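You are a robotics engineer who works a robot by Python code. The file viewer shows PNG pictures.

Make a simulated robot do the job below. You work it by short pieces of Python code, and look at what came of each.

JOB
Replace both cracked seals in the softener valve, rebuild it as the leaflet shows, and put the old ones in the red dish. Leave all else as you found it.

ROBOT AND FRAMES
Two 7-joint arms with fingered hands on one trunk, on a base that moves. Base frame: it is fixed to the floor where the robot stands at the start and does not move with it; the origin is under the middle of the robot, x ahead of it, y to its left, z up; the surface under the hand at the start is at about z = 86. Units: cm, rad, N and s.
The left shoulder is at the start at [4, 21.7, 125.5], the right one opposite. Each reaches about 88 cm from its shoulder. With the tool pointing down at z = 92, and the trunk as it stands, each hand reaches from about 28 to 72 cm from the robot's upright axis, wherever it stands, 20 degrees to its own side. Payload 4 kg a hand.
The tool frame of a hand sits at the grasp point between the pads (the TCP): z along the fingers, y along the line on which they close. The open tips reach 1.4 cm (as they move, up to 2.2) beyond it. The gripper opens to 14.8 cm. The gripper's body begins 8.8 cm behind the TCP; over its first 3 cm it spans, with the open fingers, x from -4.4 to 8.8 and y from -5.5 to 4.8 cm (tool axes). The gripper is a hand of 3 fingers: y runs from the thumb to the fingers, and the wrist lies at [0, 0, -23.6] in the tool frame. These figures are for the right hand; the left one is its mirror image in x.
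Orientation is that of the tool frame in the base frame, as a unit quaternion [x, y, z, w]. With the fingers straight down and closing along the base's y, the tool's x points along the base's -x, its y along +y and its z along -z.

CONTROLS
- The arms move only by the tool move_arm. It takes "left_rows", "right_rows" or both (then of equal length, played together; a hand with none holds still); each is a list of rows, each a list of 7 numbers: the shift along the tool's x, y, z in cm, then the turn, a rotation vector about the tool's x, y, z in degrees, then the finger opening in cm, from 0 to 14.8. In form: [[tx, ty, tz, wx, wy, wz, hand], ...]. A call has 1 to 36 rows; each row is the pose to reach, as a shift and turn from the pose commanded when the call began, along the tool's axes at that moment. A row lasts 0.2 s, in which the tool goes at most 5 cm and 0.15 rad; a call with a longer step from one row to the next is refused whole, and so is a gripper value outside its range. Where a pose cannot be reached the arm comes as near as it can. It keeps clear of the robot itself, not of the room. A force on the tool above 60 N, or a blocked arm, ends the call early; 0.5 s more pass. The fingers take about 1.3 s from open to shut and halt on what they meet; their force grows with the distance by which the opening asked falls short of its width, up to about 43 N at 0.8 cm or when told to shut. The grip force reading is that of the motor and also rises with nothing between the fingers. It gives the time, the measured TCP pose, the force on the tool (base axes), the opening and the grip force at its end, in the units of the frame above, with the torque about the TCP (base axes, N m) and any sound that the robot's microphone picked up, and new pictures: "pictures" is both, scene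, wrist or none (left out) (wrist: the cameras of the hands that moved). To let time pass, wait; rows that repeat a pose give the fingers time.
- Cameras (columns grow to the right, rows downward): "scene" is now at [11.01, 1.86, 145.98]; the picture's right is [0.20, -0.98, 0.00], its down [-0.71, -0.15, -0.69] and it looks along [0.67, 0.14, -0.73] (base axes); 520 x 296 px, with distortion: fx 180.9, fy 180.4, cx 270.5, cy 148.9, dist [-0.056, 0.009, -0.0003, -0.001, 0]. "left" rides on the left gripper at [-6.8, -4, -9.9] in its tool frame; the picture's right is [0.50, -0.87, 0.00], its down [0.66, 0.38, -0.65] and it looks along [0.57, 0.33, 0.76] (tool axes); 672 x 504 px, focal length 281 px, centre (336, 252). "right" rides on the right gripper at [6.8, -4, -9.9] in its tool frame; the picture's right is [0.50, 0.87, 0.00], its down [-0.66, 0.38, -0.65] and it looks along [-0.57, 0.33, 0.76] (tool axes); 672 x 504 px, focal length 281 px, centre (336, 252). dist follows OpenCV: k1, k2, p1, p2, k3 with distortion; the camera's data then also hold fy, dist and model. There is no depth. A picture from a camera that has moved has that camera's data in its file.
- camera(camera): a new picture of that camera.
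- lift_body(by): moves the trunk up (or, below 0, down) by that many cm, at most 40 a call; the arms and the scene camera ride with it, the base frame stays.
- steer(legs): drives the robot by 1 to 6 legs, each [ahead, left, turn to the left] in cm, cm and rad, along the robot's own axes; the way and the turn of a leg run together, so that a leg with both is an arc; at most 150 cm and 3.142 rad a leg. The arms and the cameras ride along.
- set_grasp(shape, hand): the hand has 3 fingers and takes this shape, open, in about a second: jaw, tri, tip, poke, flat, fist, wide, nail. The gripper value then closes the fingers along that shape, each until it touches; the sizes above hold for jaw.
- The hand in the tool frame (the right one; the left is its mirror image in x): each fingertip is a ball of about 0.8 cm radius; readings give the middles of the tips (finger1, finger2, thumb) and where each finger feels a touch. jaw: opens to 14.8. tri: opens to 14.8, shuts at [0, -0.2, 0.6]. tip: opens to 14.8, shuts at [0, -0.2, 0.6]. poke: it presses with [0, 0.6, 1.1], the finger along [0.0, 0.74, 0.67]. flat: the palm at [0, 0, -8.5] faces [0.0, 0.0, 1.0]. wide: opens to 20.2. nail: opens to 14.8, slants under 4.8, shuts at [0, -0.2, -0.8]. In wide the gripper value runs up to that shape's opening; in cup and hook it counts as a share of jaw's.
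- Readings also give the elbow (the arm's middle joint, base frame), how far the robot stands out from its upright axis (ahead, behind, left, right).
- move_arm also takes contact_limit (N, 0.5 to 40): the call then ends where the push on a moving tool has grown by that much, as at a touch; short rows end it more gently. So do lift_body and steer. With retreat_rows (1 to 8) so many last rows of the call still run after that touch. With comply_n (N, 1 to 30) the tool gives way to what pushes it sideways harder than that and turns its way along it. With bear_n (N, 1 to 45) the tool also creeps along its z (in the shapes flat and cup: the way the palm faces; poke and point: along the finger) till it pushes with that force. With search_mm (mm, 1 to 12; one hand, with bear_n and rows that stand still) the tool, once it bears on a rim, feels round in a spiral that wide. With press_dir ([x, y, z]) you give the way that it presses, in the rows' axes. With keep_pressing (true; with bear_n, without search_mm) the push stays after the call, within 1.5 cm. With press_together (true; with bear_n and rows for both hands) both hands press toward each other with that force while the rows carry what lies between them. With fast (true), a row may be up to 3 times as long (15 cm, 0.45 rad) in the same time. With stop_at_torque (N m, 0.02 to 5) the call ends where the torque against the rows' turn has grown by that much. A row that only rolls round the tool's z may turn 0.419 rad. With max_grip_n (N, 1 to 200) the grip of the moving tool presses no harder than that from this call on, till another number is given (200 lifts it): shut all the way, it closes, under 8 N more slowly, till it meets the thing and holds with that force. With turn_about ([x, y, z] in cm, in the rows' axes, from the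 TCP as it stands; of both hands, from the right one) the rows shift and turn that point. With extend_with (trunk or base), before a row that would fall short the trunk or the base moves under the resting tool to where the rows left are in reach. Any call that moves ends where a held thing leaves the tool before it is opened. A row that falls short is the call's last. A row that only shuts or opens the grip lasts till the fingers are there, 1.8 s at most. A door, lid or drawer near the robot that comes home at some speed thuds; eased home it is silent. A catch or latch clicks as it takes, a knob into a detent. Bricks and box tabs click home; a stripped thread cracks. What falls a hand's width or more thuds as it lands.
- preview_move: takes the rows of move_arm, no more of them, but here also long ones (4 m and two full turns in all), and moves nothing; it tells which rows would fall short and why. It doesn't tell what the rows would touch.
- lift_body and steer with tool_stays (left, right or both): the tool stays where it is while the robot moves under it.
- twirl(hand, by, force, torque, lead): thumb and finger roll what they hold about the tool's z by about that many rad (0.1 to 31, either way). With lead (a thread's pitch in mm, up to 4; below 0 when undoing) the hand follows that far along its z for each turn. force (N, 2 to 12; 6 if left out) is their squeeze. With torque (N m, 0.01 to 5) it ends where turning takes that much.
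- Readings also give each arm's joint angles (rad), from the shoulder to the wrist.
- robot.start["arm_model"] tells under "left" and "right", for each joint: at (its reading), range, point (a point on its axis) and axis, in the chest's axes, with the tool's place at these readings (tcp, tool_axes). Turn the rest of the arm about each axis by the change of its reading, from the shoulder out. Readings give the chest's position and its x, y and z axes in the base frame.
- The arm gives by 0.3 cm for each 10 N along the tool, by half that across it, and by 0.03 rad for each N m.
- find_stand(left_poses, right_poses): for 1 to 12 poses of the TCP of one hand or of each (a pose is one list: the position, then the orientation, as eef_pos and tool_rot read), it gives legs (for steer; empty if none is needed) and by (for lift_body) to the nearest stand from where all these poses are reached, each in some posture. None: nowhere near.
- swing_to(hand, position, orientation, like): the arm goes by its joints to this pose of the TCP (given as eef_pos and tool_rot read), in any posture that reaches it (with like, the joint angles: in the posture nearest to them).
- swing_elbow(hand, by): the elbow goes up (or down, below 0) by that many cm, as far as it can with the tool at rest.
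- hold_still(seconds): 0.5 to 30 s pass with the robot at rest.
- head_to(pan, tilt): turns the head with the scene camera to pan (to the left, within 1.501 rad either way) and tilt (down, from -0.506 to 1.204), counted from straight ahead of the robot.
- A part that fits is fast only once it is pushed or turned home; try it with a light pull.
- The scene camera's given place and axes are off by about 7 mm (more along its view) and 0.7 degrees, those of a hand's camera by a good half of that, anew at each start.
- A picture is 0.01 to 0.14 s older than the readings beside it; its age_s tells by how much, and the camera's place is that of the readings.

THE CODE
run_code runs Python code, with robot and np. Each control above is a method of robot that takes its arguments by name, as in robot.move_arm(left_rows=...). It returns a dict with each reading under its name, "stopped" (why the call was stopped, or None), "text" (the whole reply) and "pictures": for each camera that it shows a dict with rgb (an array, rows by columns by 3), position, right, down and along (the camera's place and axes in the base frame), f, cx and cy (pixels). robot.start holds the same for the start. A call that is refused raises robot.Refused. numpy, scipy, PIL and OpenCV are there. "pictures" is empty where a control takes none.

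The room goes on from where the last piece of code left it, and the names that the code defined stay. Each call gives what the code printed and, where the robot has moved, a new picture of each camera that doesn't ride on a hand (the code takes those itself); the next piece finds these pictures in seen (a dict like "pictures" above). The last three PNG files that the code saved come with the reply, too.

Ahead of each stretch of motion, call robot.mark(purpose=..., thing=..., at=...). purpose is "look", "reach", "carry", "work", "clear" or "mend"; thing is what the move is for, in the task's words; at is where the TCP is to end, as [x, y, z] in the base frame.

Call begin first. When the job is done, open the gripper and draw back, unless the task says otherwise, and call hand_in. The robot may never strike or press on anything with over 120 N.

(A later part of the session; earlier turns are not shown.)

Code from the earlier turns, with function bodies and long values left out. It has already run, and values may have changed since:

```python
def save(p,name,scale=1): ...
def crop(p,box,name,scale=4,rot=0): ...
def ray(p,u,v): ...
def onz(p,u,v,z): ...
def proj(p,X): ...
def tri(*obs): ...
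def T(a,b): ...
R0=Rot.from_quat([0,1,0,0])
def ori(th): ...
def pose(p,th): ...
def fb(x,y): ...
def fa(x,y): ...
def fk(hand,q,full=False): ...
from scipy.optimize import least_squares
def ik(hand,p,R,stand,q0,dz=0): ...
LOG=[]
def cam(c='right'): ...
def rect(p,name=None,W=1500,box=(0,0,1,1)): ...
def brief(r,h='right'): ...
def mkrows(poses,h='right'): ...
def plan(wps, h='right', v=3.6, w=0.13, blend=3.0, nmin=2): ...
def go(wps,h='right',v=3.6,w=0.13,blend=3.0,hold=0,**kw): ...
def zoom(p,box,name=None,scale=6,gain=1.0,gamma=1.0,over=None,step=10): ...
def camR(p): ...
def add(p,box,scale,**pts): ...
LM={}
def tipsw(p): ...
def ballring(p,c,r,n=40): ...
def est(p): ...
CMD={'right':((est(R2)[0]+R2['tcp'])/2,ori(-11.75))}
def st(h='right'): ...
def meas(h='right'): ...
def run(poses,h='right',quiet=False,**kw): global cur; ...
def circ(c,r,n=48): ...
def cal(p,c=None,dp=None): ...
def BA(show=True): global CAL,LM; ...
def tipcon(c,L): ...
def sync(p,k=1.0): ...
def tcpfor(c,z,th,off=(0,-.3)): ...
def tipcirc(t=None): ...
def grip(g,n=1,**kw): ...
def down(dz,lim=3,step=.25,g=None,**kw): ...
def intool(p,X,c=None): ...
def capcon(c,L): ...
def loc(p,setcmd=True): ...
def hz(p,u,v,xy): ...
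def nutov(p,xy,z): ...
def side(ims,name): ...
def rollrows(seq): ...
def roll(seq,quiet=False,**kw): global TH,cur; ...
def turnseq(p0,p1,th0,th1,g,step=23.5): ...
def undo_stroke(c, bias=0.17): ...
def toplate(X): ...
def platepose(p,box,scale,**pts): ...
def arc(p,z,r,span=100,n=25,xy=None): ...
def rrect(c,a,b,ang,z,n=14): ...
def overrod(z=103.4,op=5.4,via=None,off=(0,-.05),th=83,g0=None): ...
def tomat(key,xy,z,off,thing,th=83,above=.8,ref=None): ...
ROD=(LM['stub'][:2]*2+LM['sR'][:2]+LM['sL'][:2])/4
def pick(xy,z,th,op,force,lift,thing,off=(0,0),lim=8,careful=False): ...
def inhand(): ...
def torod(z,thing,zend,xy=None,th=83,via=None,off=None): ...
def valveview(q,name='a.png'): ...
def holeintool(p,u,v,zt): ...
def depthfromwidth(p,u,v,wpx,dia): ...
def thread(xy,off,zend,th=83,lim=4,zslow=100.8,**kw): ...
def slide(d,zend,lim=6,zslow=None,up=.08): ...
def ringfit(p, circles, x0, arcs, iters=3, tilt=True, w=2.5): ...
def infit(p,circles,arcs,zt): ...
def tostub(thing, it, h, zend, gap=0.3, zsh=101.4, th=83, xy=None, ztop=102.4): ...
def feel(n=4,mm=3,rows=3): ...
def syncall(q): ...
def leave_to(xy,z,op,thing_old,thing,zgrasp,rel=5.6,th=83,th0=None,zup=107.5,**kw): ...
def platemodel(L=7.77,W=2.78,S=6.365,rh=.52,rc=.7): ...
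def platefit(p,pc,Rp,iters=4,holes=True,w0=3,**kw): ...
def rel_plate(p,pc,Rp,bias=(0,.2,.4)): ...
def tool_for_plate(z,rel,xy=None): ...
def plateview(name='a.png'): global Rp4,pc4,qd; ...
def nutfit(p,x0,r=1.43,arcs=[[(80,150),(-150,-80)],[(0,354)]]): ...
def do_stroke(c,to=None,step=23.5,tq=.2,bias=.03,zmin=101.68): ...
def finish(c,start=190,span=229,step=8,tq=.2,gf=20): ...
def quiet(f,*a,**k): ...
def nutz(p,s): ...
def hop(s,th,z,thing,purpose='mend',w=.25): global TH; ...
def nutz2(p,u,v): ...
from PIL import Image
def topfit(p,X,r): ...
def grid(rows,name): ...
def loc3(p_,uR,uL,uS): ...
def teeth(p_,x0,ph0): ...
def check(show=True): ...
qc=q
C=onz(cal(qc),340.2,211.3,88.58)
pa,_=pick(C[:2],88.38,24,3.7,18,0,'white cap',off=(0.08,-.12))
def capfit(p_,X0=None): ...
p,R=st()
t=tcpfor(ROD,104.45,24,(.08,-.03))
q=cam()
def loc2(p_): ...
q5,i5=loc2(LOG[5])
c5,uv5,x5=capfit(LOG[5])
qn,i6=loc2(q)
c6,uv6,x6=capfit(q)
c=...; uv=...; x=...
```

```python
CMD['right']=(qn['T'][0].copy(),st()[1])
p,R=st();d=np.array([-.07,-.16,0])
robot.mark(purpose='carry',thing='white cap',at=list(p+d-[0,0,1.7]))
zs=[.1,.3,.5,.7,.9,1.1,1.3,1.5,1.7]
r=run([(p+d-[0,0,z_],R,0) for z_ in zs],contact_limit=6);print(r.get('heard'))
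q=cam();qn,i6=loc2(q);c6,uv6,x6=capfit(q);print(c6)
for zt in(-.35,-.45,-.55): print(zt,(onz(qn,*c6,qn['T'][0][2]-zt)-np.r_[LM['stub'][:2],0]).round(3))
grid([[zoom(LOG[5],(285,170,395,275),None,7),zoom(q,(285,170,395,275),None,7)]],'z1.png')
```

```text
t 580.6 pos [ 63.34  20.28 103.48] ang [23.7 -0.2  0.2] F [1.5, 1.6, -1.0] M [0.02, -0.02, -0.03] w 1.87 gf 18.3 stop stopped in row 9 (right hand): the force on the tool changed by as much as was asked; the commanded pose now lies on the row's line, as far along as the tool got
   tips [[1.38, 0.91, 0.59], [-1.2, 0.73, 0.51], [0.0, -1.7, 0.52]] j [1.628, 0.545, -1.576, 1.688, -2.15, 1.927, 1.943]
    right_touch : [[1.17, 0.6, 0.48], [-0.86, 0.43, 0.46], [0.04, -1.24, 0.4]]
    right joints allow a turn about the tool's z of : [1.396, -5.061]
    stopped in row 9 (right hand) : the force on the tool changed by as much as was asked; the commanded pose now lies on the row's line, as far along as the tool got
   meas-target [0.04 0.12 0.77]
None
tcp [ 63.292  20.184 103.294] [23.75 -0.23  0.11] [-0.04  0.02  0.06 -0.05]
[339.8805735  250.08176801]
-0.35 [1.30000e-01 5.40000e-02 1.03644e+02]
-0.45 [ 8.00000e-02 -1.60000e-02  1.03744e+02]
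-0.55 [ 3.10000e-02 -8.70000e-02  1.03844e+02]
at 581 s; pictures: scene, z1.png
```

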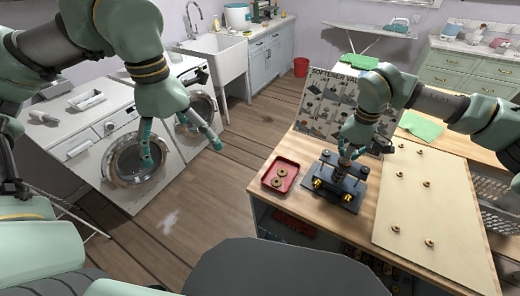

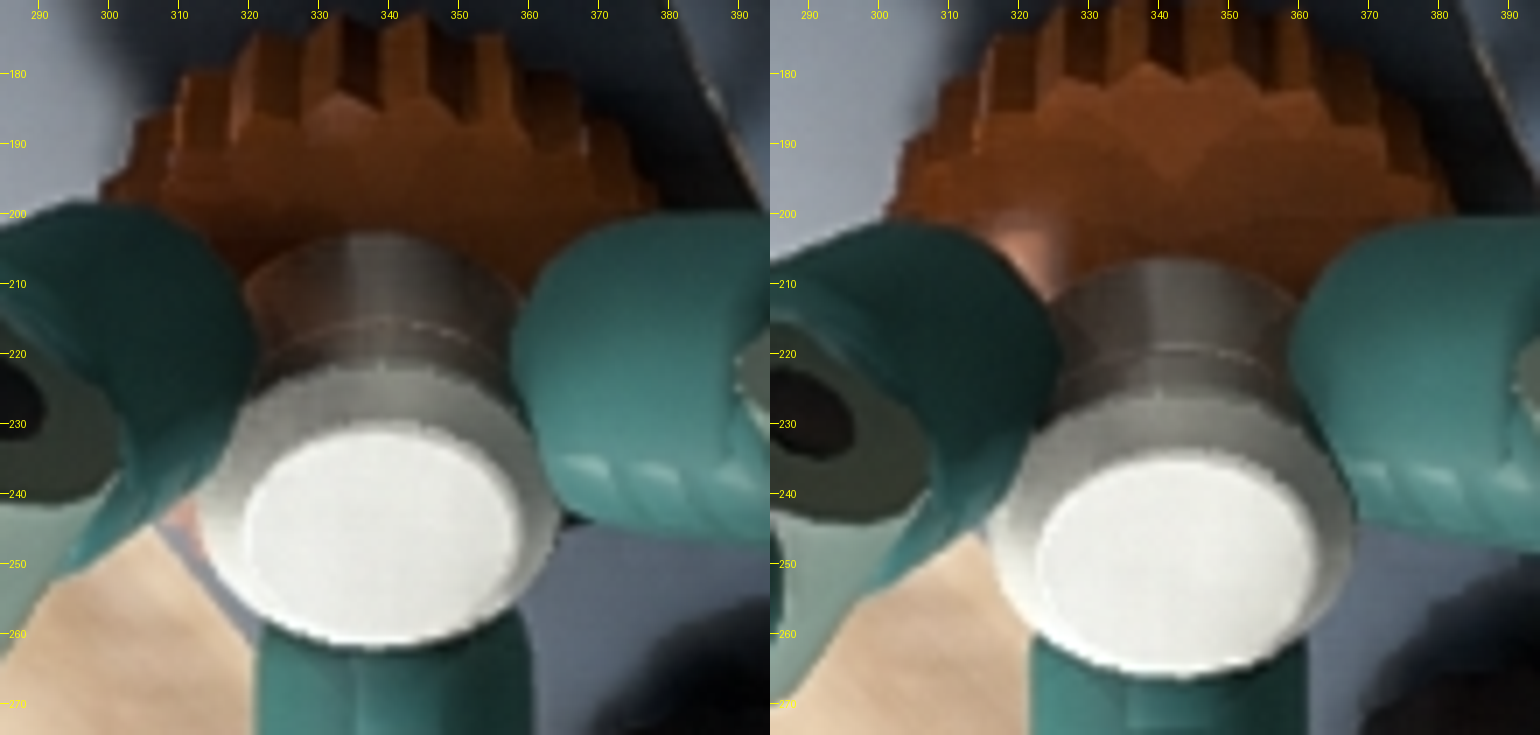

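```python
p,R=st()
robot.mark(purpose='work',thing='white cap',at=[63.29,20.18,102.7])
r=run([(p,R,0)]*7,bear_n=15);print(r.get('heard'));print(r['text'][:200])
q=cam();qn,i6=loc2(q);c6,uv6,x6=capfit(q);print(c6)
print('cap top',hz(qn,*c6,np.r_[LM['stub'][:2],103.19]) if False else [(z,(onz(qn,*c6,z)-np.r_[LM['stub'][:2],0]).round(3)[:2]) for z in(103.1,103.2,103.3,103.5)])
grid([[zoom(LOG[5],(285,170,395,275),None,7),zoom(q,(285,170,395,275),None,7,over=[uv6])]],'z1.png')
```

```text
t 582.6 pos [ 63.27  20.33 102.5 ] ang [23.7 -0.4  0.3] F [0.4, 0.3, 15.5] M [-0.06, 0.02, 0.01] w 1.95 gf 17.9 stop None
   tips [[1.5, 0.86, 0.55], [-1.2, 0.73, 0.51], [0.0, -1.7, 0.52]] j [1.611, 0.543, -1.58, 1.681, -2.159, 1.913, 1.948]
    left_mean force : [-0.01, 0.05, -0.16]
    right_mean force : [0.63, 0.36, 11.16]
    right_touch : [[1.06, 0.55, 0.6], [-0.85, 0.47, 0.49], [0.06, -1.32, 0.66]]
    right joints allow a turn about the tool's z of : [1.396, -5.061]
   meas-target [-0.07  0.05 -0.98]
None
time_s: 582.6
left_eef_pos: [37.22, 56.06, 117.59]
left_tool_rot: [-0.133, 0.991, -0.001, -0.001]
left_ft_force: [-0.3, 1.1, -0.1]
left_mean force: [-0.01, 0.05, -0.16]
left_moment: [0.01, 0.01, 0.01]
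tcp [ 63.369  20.242 102.495] [24.04 -0.39  0.15] [-0.09  0.06  0.16 -0.12]
[341.5783537  248.78791944]
cap top [(103.1, array([-0.025, -0.085])), (103.2, array([-0.074, -0.156])), (103.3, array([-0.122, -0.227])), (103.5, array([-0.219, -0.369]))]
at 583 s; pictures: scene, z1.png
```

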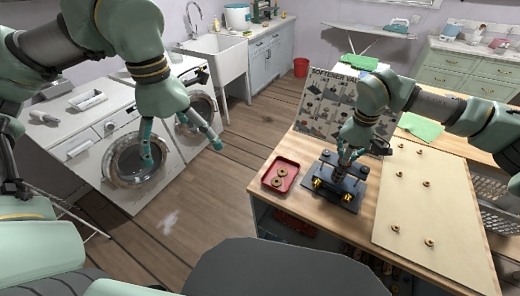

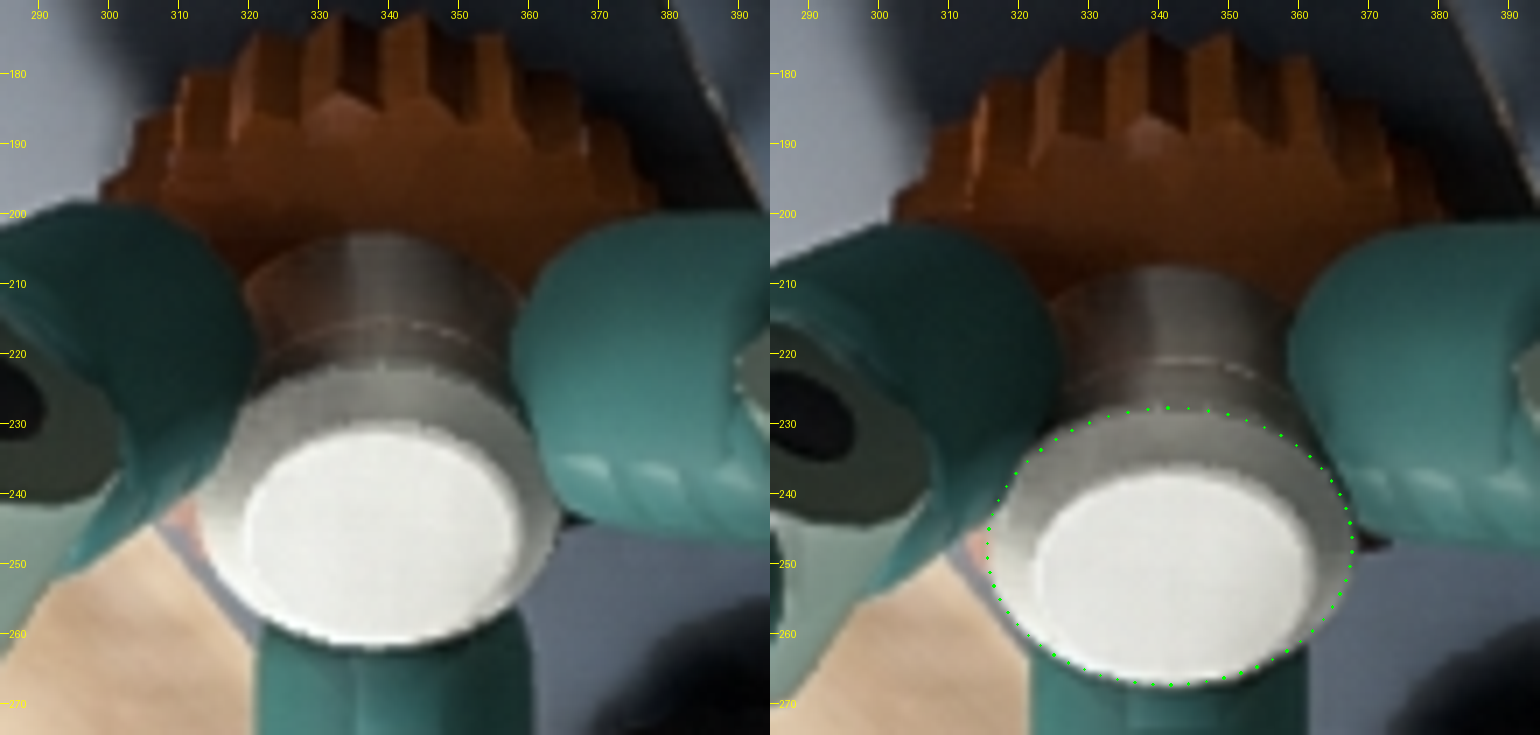

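```python
qp=q
def captop(p_,qn,uv0):
    X0=onz(qn,*uv0,103.7);qq=cal(p_)
    X0=onz(qq,*uv0,103.75)
    x,uv=quiet(ringfit,p_,[(.88,0)],X0,[[(-174,180)]],tilt=False,w=1.8,iters=4)
    c=proj(qq,x[:3])
    zs=np.linspace(102.8,104.2,141);e=[np.linalg.norm(onz(qn,*c,z)[:2]-LM['stub'][:2]) for z in zs];k=np.argmin(e)
    print('cap top centre',c.round(1),'z',zs[k].round(2),'miss',round(e[k],3));return uv
a=captop(LOG[5],q5,(339,247));b=captop(qp,qn,(342.3,252.7))
grid([[zoom(LOG[5],(305,215,375,275),None,9,over=[a]),zoom(qp,(305,215,375,275),None,9,over=[b])]],'z1.png')
print(r['text'])
```

```text
cap top centre [339.1 247.1] z 103.19 miss 0.023
cap top centre [341.9 253. ] z 103.28 miss 0.016
time_s: 582.6
left_eef_pos: [37.22, 56.06, 117.59]
left_tool_rot: [-0.133, 0.991, -0.001, -0.001]
left_ft_force: [-0.3, 1.1, -0.1]
left_mean force: [-0.01, 0.05, -0.16]
left_moment: [0.01, 0.01, 0.01]
left_grip_width: 14.78
left_grip_force: 0.1
left_shape: jaw
left_fingertips: [[-7.06, 4.16, 0.65], [7.09, 4.04, 0.58], [0.07, -8.2, 0.61]]
left_joint angles: [1.969, 1.03, -1.457, 2.171, -1.97, 2.292, -1.197]
left_elbow: [19.17, 75.59, 133.18]
right_eef_pos: [63.27, 20.33, 102.5]
right_tool_rot: [-0.205, 0.979, 0.002, 0.004]
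right_ft_force: [0.4, 0.3, 15.5]
right_mean force: [0.63, 0.36, 11.16]
right_moment: [-0.06, 0.02, 0.01]
right_grip_width: 1.95
right_grip_force: 17.9
right_shape: tip
right_fingertips: [[1.5, 0.86, 0.55], [-1.2, 0.73, 0.51], [0.0, -1.7, 0.52]]
right_touch: [[1.06, 0.55, 0.6], [-0.85, 0.47, 0.49], [0.06, -1.32, 0.66]]
right_joint angles: [1.611, 0.543, -1.58, 1.681, -2.159, 1.913, 1.948]
right_elbow: [55.26, -6.96, 126.08]
right joints allow a turn about the tool's z of: [1.396, -5.061]
trunk travel left (down, up): [-41.7, 8.8]
robot x, y, heading: [9.72, 20.07, 0.266]
stands out: [57.3, 27.6, 58.2, 44.3]
chest position: [9.94, 20.08, 124.71]
chest axes: [[0.9644, 0.2646, -0.0029], [-0.2646, 0.9644, -0.001], [0.0025, 0.0017, 1.0]]
head pan, tilt: [0.204, 0.81]
at 583 s; pictures: z1.png
```

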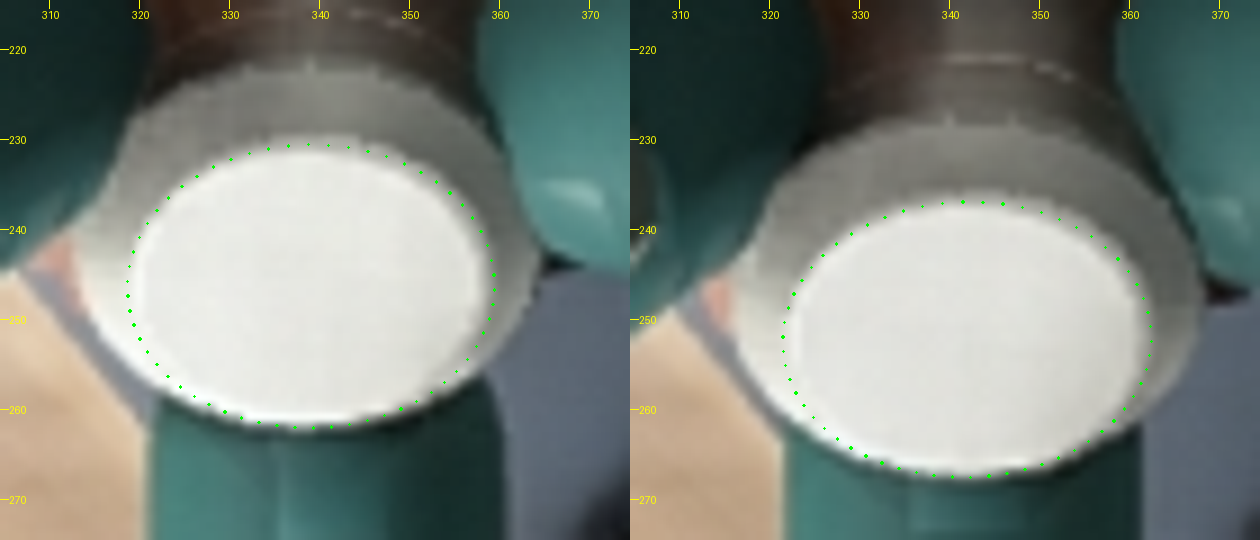

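```python
p,R=st()
robot.mark(purpose='work',thing='white cap',at=[63.3,20.25,103.2])
run([(p+[0,0,.25],R,2.9),(p+[0,0,.7],R,3.0),(p+[0,0,1.1],R,3.0),(p+[0,0,1.1],R,3.0)])
q=cam();qn,i6=loc2(q)
c=proj(qn,[*LM['stub'][:2],103.25]);b=captop(q,qn,c)
grid([[zoom(LOG[5],(285,170,395,275),None,7),zoom(q,(285,170,395,275),None,7,over=[b])]],'z1.png')
```

```text
t 584.5 pos [ 63.24  20.19 103.01] ang [23.7 -0.1  0.1] F [0.0, 0.3, -0.1] M [0.0, 0.02, 0.0] w 3.21 gf 0.0 stop None
   tips [[2.0, 1.16, 0.46], [-1.95, 1.17, 0.58], [0.0, -2.31, 0.66]] j [1.621, 0.546, -1.578, 1.688, -2.152, 1.923, 1.944]
    right joints allow a turn about the tool's z of : [1.396, -5.061]
   meas-target [-0.03 -0.14 -0.59]
tcp [ 63.276  20.098 102.944] [23.72 -0.21  0.11] [-0.01  0.01  0.02 -0.02]
cap top centre [341.9 249.1] z 103.28 miss 0.018
at 585 s; pictures: scene, z1.png
```

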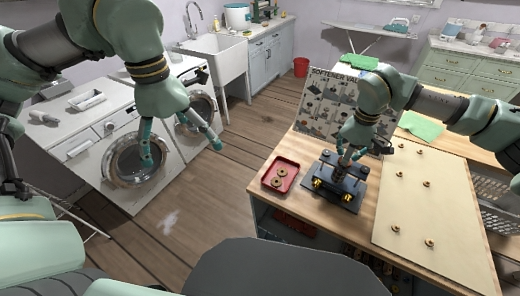

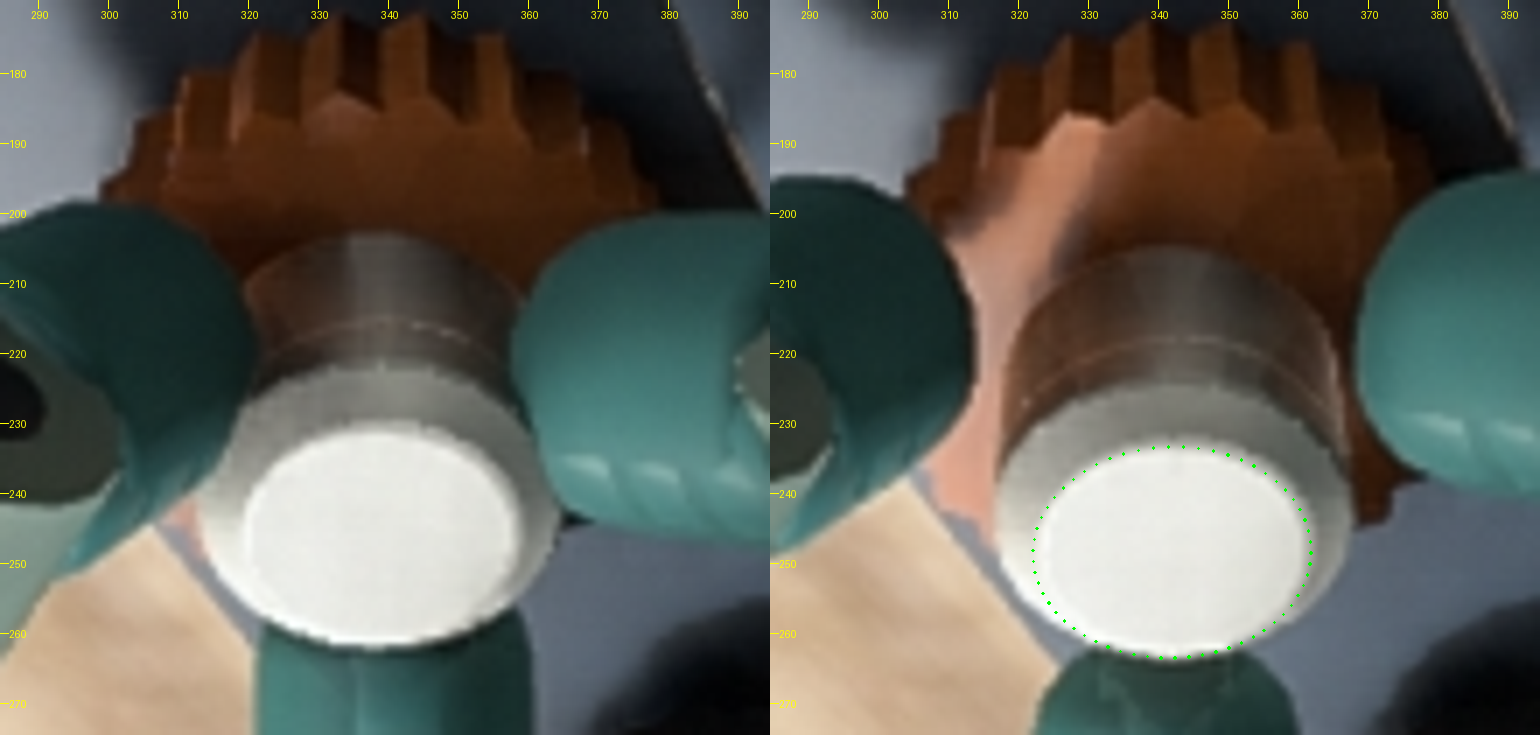

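```python
CMD['right']=(qn['T'][0].copy(),st()[1])
p,R=st();t=np.r_[tcpfor(LM['stub'],103.25,24,(.08,-.1))]
run([(t,R,3.0),(t,R,0)],max_grip_n=26,quiet=True)
r=run([(t,R,0)]*7,bear_n=20);print(r.get('heard'))
q=cam();qn,i6=loc2(q)
c=proj(qn,[*LM['stub'][:2],103.22]);b=captop(q,qn,c)
grid([[zoom(LOG[5],(285,170,395,275),None,7),zoom(q,(285,170,395,275),None,7,over=[b])]],'z1.png')
```

```text
t 587.6 pos [ 63.31  20.18 102.91] ang [23.7 -0.5  0.3] F [-0.3, -2.0, 19.1] M [-0.08, 0.04, 0.01] w 2.39 gf 26.4 stop None
   tips [[1.46, 0.86, 0.4], [-1.3, 0.74, 0.34], [-0.04, -1.69, 0.46]] j [1.614, 0.545, -1.578, 1.679, -2.157, 1.915, 1.944]
    left_mean force : [-0.04, -0.16, -0.07]
    right_mean force : [-0.23, -1.04, 14.12]
    right_touch : [[1.16, 0.65, 0.34], [-0.89, 0.53, 0.34], [0.07, -1.24, 0.35]]
    right joints allow a turn about the tool's z of : [1.396, -5.061]
    heard : snap
   meas-target [ 0.   -0.12 -0.34]
snap
tcp [ 63.421  20.314 102.66 ] [23.94 -0.47  0.3 ] [-0.06  0.05  0.1  -0.09]
cap top centre [342.6 248.9] z 103.27 miss 0.015
at 588 s; pictures: scene, z1.png
```

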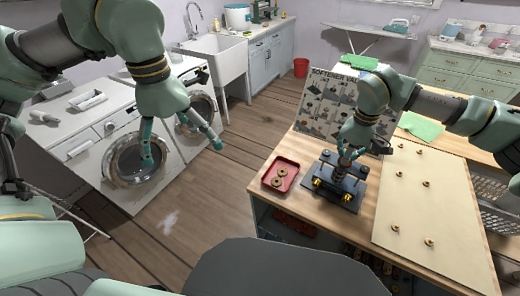

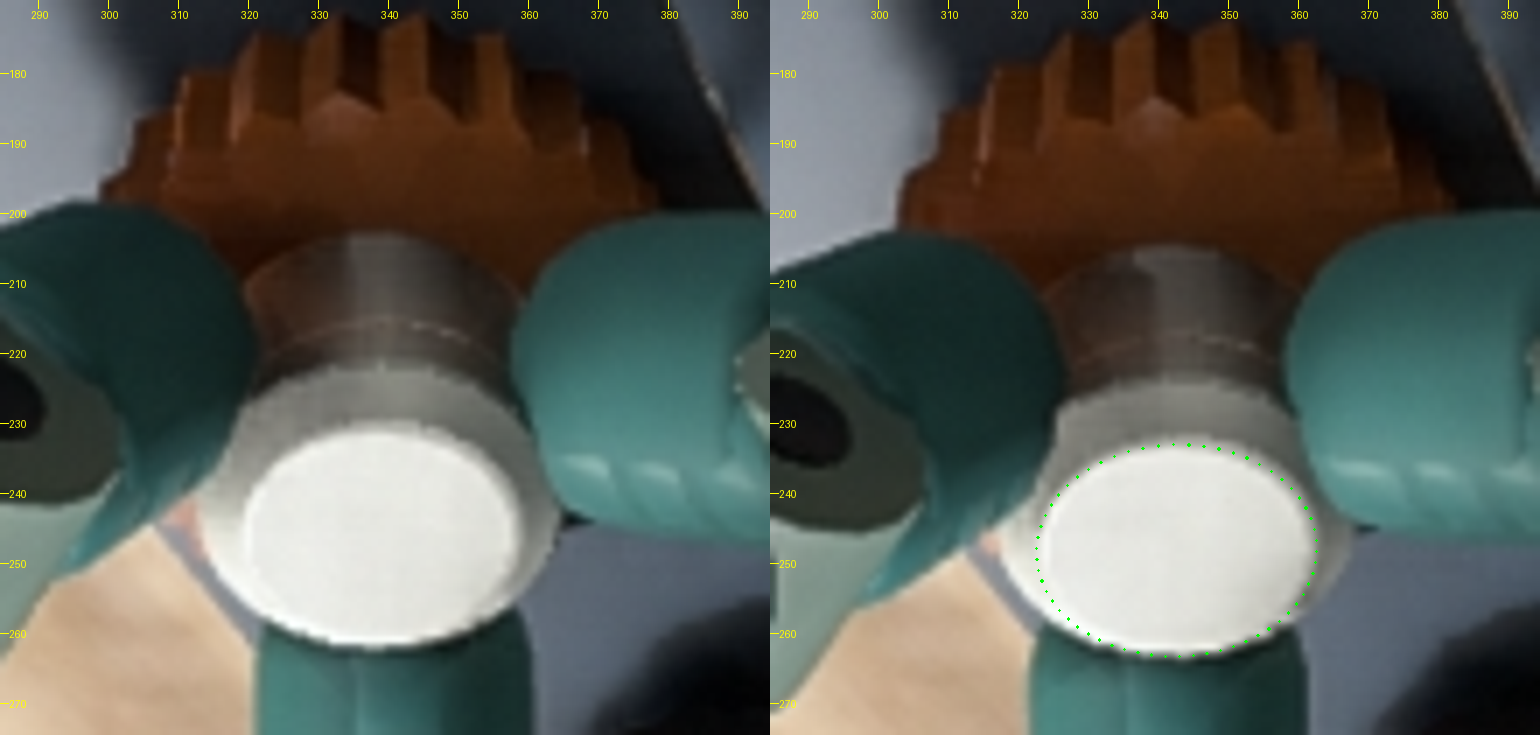

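```python
p,R=st()
robot.mark(purpose='work',thing='white cap',at=[63.3,20.2,103.3])
r=run([(p+[0,0,z_],R,0) for z_ in(.3,.6,.8,.8,.8,.8)]);print(r.get('heard'))
tot=.8
for k in range(4):
    fz=r['right_mean force'][2]
    if fz<-2.6: break
    dz=float(np.clip((fz+3.3)/25,.05,.25));p,R=st();tot+=dz
    r=run([(p+[0,0,dz],R,0)]*4,quiet=True);print(tot,r['right_mean force'],r['right_eef_pos'],r.get('heard'))
q=cam();qn,i6=loc2(q)
c=proj(qn,[*LM['stub'][:2],103.22]);b=captop(q,qn,c)
grid([[zoom(LOG[5],(285,170,395,275),None,7),zoom(q,(285,170,395,275),None,7,over=[b])]],'z1.png')
```

```text
t 588.9 pos [ 63.38  20.21 102.93] ang [23.7 -0.1  0.2] F [-1.0, -1.3, 6.9] M [-0.04, 0.04, 0.0] w 2.42 gf 25.5 stop None
   tips [[1.46, 0.86, 0.4], [-1.3, 0.74, 0.34], [-0.04, -1.69, 0.46]] j [1.62, 0.543, -1.58, 1.679, -2.154, 1.92, 1.941]
    left_mean force : [0.07, -0.11, 0.14]
    right_mean force : [-1.54, -0.48, 7.08]
    right_touch : [[1.11, 0.66, 0.44], [-0.92, 0.46, 0.43], [0.19, -1.23, 0.4]]
    right joints allow a turn about the tool's z of : [1.396, -5.061]
   meas-target [ 0.07  0.03 -0.78]
None
1.05 [-1.88, -0.2, 1.7] [63.38, 20.2, 102.98] None
1.25 [-1.1, -0.6, -0.05] [63.18, 20.24, 103.05] None
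1.38 [-1.27, -1.56, -0.13] [63.18, 20.24, 103.1] None
1.5068 [0.21, -0.52, -0.45] [63.35, 20.28, 103.49] pop
tcp [ 63.283  20.187 103.35 ] [23.76 -0.27  0.17] [-0.02  0.01  0.03 -0.02]
cap top centre [340.9 243.2] z 103.35 miss 0.013
at 593 s; pictures: scene, z1.png
```

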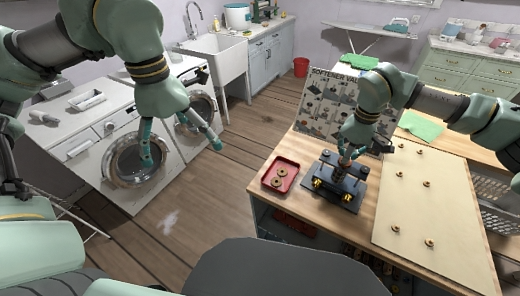

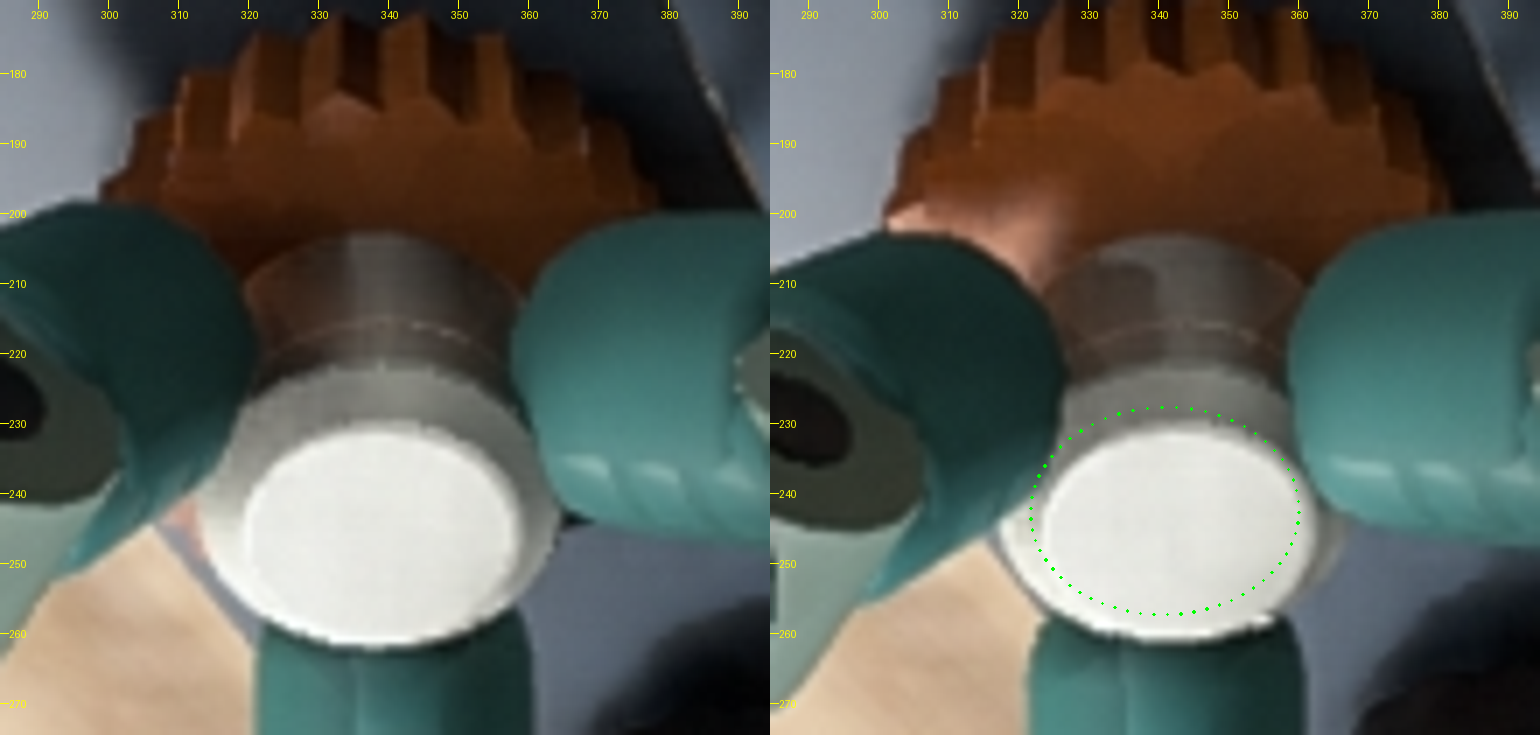

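```python
b=captop(q,qn,(342.9,246.6))
CMD['right']=(qn['T'][0].copy(),st()[1])
p,R=st()
robot.mark(purpose='mend',thing='white cap',at=list(p+[0,0,1.0]))
r=run([(p+[0,0,z_],R,0) for z_ in(.25,.6,.9,1.0)],contact_limit=8);print(r.get('heard'))
q=cam();qn,i6=loc2(q);b=captop(q,qn,(342.9,246.6)) if False else None
c6,uv6,x6=capfit(q);print(c6,[(zt,(onz(qn,*c6,qn['T'][0][2]-zt)-np.r_[LM['stub'][:2],0]).round(3)) for zt in(-.15,-.25)])
zoom(q,(285,170,395,275),'z1.png',7,over=[uv6])
```

```text
cap top centre [342.7 246.6] z 103.6 miss 0.067
t 594.0 pos [ 63.33  20.27 104.36] ang [23.7 -0.1  0.2] F [0.6, 0.3, 0.7] M [0.0, 0.0, 0.03] w 2.37 gf 25.6 stop None
   tips [[1.46, 0.86, 0.4], [-1.3, 0.74, 0.34], [-0.04, -1.69, 0.46]] j [1.648, 0.543, -1.574, 1.682, -2.14, 1.943, 1.934]
    right_touch : [[1.08, 0.58, 0.43], [-0.91, 0.52, 0.45], [0.1, -1.2, 0.42]]
    right joints allow a turn about the tool's z of : [1.571, -5.061]
   meas-target [0.05 0.08 0.01]
None
tcp [ 63.281  20.212 104.28 ] [23.79 -0.18  0.11] [-0.02  0.01  0.02 -0.02]
[342.71215631 246.55239668] [(-0.15, array([-1.0000e-02,  1.2800e-01,  1.0443e+02])), (-0.25, array([-5.8000e-02,  5.8000e-02,  1.0453e+02]))]
at 594 s; pictures: scene, z1.png
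```

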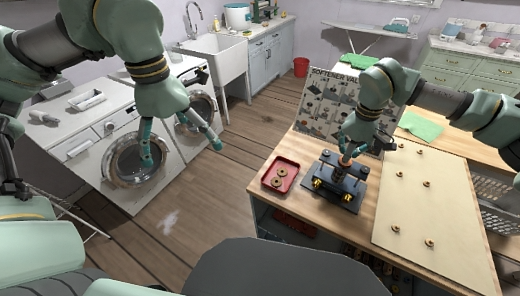

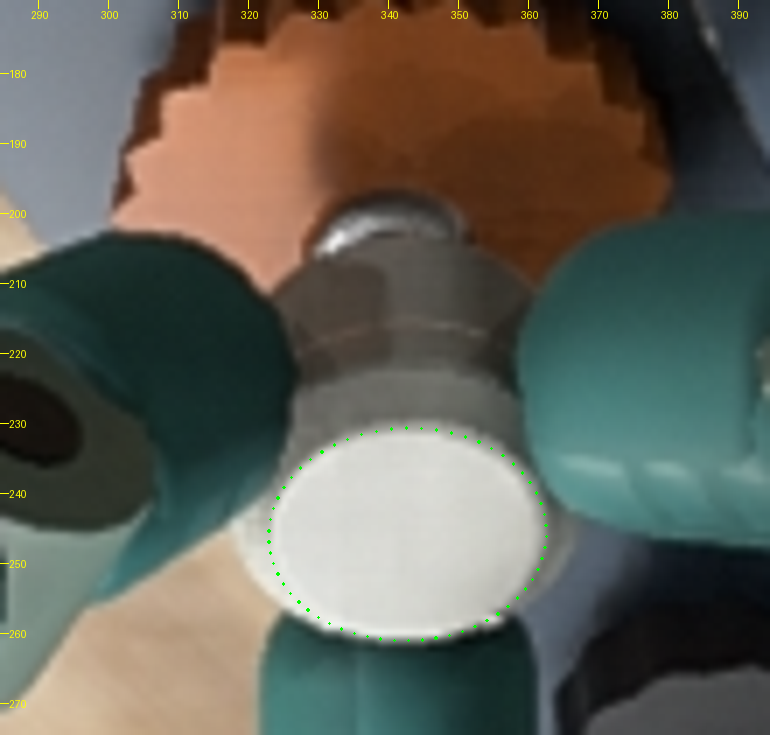

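```python
p,R=st();d=np.array([.04,-.075,0])
robot.mark(purpose='mend',thing='white cap',at=list(p+d-[0,0,1.4]))
r=run([(p+d-[0,0,z_],R,0) for z_ in(.15,.4,.65,.9,1.1,1.25)],contact_limit=8);print(r.get('heard'))
q1=cam();qn,i6=loc2(q1);c6,uv6,x6=capfit(q1);b=captop(q1,qn,c6)
p,R=st()
robot.mark(purpose='work',thing='white cap',at=[63.3,20.2,102.7])
r=run([(p,R,0)]*9,bear_n=28);print(r.get('heard'))
q=cam();qn,i6=loc2(q)
c=proj(qn,[*LM['stub'][:2],103.22]);b=captop(q,qn,c)
grid([[zoom(q1,(285,170,395,275),None,7),zoom(q,(285,170,395,275),None,7,over=[b])]],'z1.png')
```

```text
t 595.5 pos [ 63.35  20.19 103.11] ang [23.7 -0.1  0.2] F [-0.1, 1.1, 2.2] M [0.0, -0.01, 0.02] w 2.37 gf 25.6 stop None
   tips [[1.46, 0.86, 0.4], [-1.3, 0.74, 0.34], [-0.04, -1.69, 0.46]] j [1.623, 0.545, -1.578, 1.682, -2.15, 1.923, 1.941]
    right_touch : [[1.12, 0.52, 0.3], [-0.87, 0.64, 0.33], [0.12, -1.22, 0.41]]
    right joints allow a turn about the tool's z of : [1.396, -5.061]
   meas-target [0.03 0.08 0.01]
None
tcp [ 63.368  20.116 103.024] [23.76 -0.03  0.19] [-0.01  0.01  0.02 -0.01]
cap top centre [342.9 246.7] z 103.27 miss 0.039
t 597.4 pos [ 63.36  20.41 102.4 ] ang [23.5 -0.6  0.4] F [-1.5, -3.9, 26.8] M [-0.21, 0.02, 0.02] w 2.48 gf 26.3 stop None
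   tips [[1.48, 1.02, 0.42], [-1.19, 0.71, 0.34], [-0.02, -1.56, 0.36]] j [1.607, 0.541, -1.581, 1.674, -2.164, 1.908, 1.946]
    left_mean force : [0.06, 0.13, 0.18]
    right_mean force : [-2.0, -1.59, 19.18]
    right_touch : [[1.12, 0.7, 0.33], [-0.85, 0.47, 0.2], [0.04, -1.28, 0.51]]
    right joints allow a turn about the tool's z of : [1.396, -5.061]
    heard : snap
   meas-target [ 0.04  0.3  -0.7 ]
snap
tcp [ 63.379  20.194 102.39 ] [23.59 -0.6   0.23] [ 0.    0.   -0.01 -0.  ]
cap top centre [343.2 253.7] z 103.19 miss 0.004
at 597 s; pictures: scene, z1.png
```

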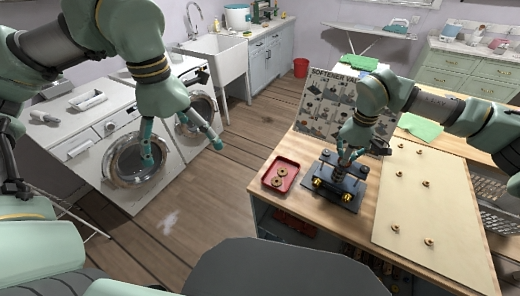

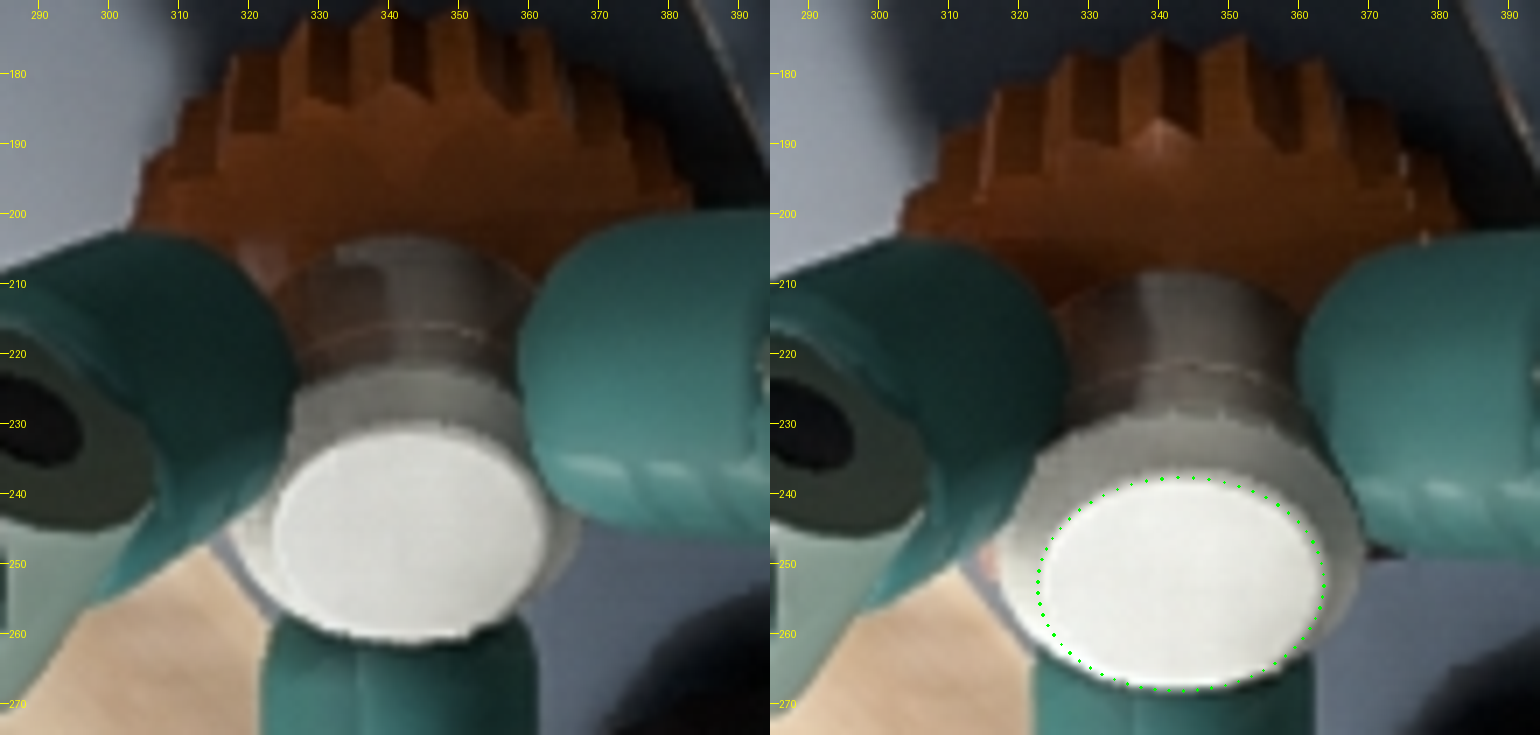

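```python
p,R=st()
robot.mark(purpose='work',thing='white cap',at=[63.35,20.2,102.85])
r=run([(p+[0,0,z_],R,0) for z_ in(.35,.75,1.1,1.3,1.3,1.3)],quiet=True);print(r['right_mean force'],r['right_eef_pos'],r.get('heard'))
def capz():
    q=cam();qn,i6=quiet(loc2,q);c=proj(qn,[*LM['stub'][:2],103.2]);print('  hand z',qn['T'][0][2].round(2),end=' ');captop(q,qn,c);return q
q=capz()
fz=r['right_mean force'][2]
dz=float(np.clip((fz+1.5)/21,.08,.4));p,R=st()
r=run([(p+[0,0,dz],R,0)]*4,quiet=True);print(dz,r['right_mean force'],r['right_eef_pos'],r.get('heard'))
q=capz()
```

```text
[-1.16, 1.44, 4.88] [63.43, 20.25, 102.55] None
  hand z 102.46 cap top centre [343.5 252.5] z 103.18 miss 0.017
0.3038095238095238 [-0.7, 2.92, -0.67] [63.44, 20.23, 102.6] None
  hand z 102.5 cap top centre [343.8 252.2] z 103.17 miss 0.011
at 600 s; pictures: scene
```

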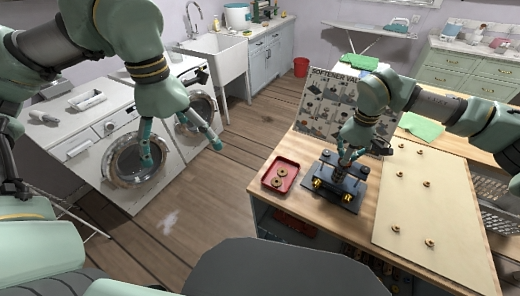

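```python
p,R=st()
r=run([(p+[0,0,.11],R,0)]*5,quiet=True);print(r['right_mean force'],r['right_ft_force'],r['right_eef_pos'],r.get('heard'),r['right_touch'])
q=capz()
```

```text
[0.51, 2.5, -3.82] [1.3, 2.9, -2.2] [63.42, 20.3, 102.6] None [[1.1, 0.72, 0.37], [-0.85, 0.49, 0.32], [-0.03, -1.23, 0.37]]
  hand z 102.51 cap top centre [343.9 252.1] z 103.18 miss 0.004
at 601 s; pictures: scene
```

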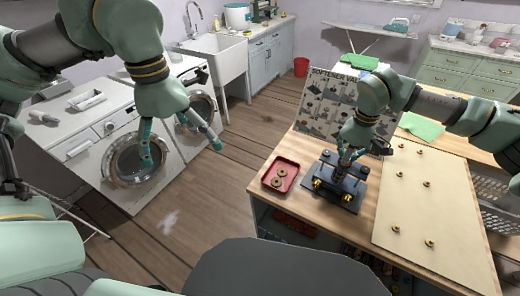

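```python
CMD['right']=(np.array([63.4,20.25,102.65]),st()[1])
p,R=st();t=np.array([48,8,108.0])
robot.mark(purpose='clear',thing='white cap',at=list(t))
r=run([(p,R,4.2)],quiet=True);print(r.get('heard'))
q=capz()
r=go([(np.r_[p[:2],109],None,4.8),(t,24,10)],blend=3.0,v=3.6,hold=1);print(r.get('heard'))
qf=cam();Image.fromarray(qf['rgb']).save('now.png')
qq=cal(qf);c=proj(qq,[63.3,20.2,95]);print(c)
zoom(qf,(c[0]-110,c[1]-95,c[0]+110,c[1]+95),None,5,gamma=.75).rotate(180).save('z1.png')
```

```text
None
  hand z 102.45 cap top centre [344.3 253.3] z 103.18 miss 0.026
t 605.3 pos [ 47.97   7.96 108.1 ] ang [23.7 -0.3  0.2] F [-0.7, 0.4, -0.1] M [-0.01, 0.04, 0.01] w 9.8 gf 0.0 stop None
   tips [[4.97, 2.94, 0.67], [-4.96, 2.88, 0.58], [-0.05, -5.84, 0.67]] j [1.693, 0.923, -1.424, 2.405, -2.044, 2.061, 2.229]
    right joints allow a turn about the tool's z of : [1.222, -5.236]
   meas-target [-0.03 -0.04  0.1 ]
None
[296.92001227 294.52984771]
at 605 s; pictures: scene, now.png, z1.png
```

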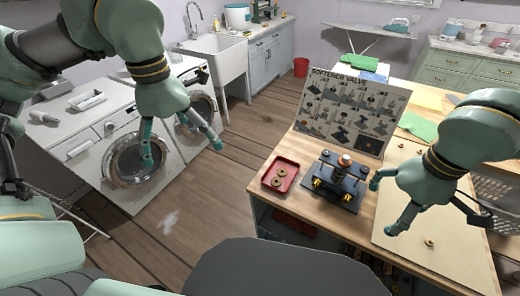

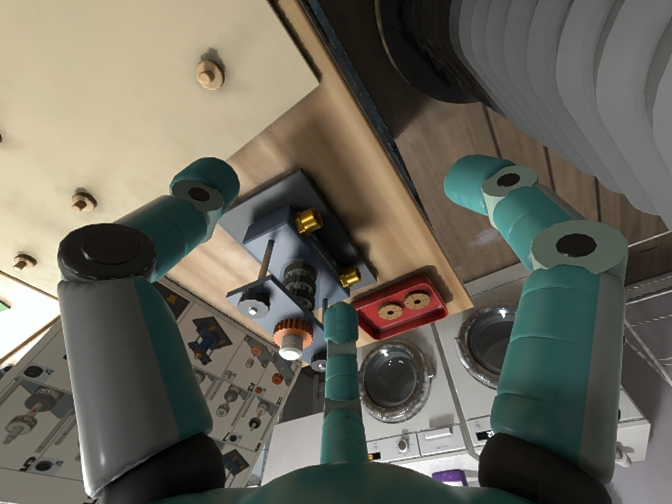

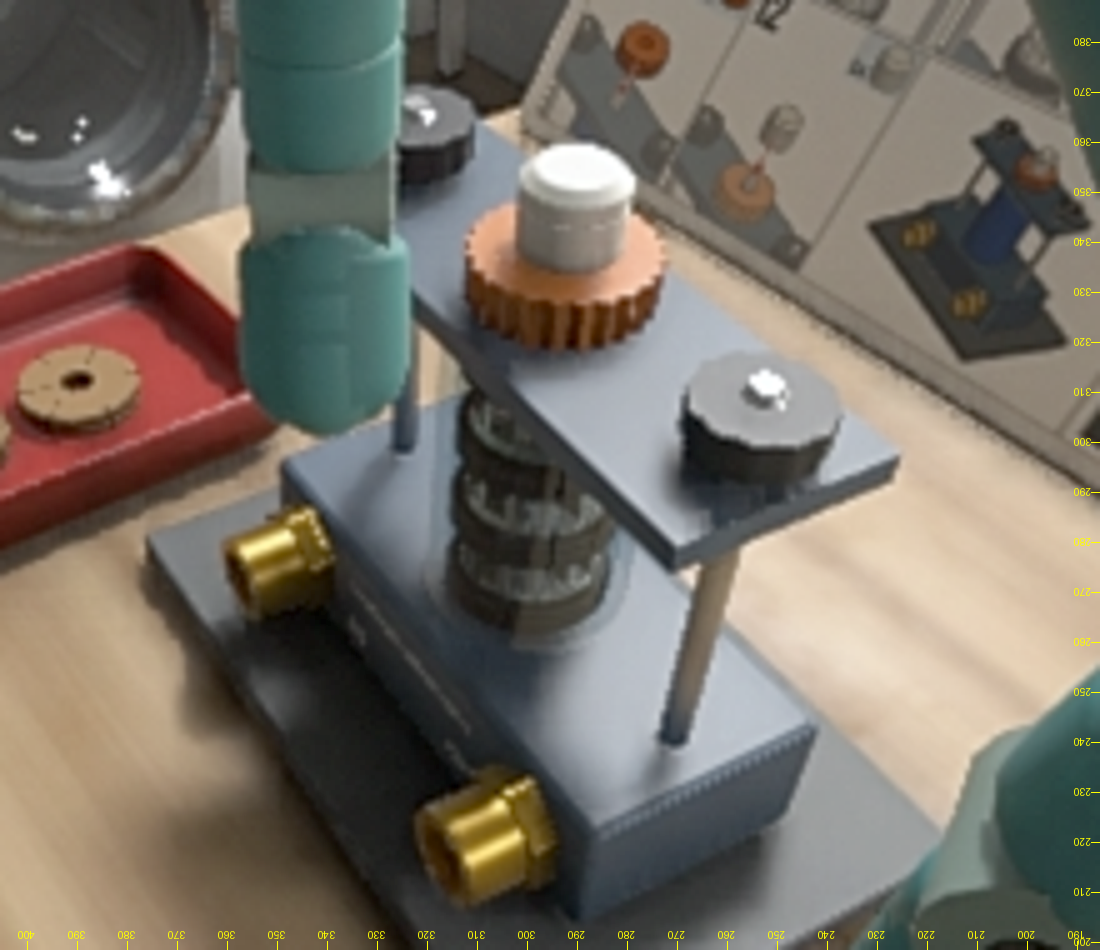

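```python
ks=[k for k in('pFR','pBR','pFL','pBL','bFR','bBR','bFL','kBR','kFL','sR','sL','cap') if k in LM]
uv=np.array([proj(qq,LM[k]) for k in ks])
im1=zoom(qf,(205,160,385,385),None,4.5,gamma=.75,over=[uv]).rotate(180)
im2=zoom(qf,(345,255,460,350),None,7,gamma=.9).rotate(180)
grid([[im1,im2]],'z1.png')
s=cam('scene');l=cam('left')
sc=[p_ for p_ in LOG if p_['rgb'].shape[0]==296];print(len(sc))
grid([[zoom(sc[0],(240,50,520,296),None,3),zoom(s,(240,50,520,296),None,3)]],'z2.png')
```

```text
4
at 605 s; pictures: z1.png, z2.png
```

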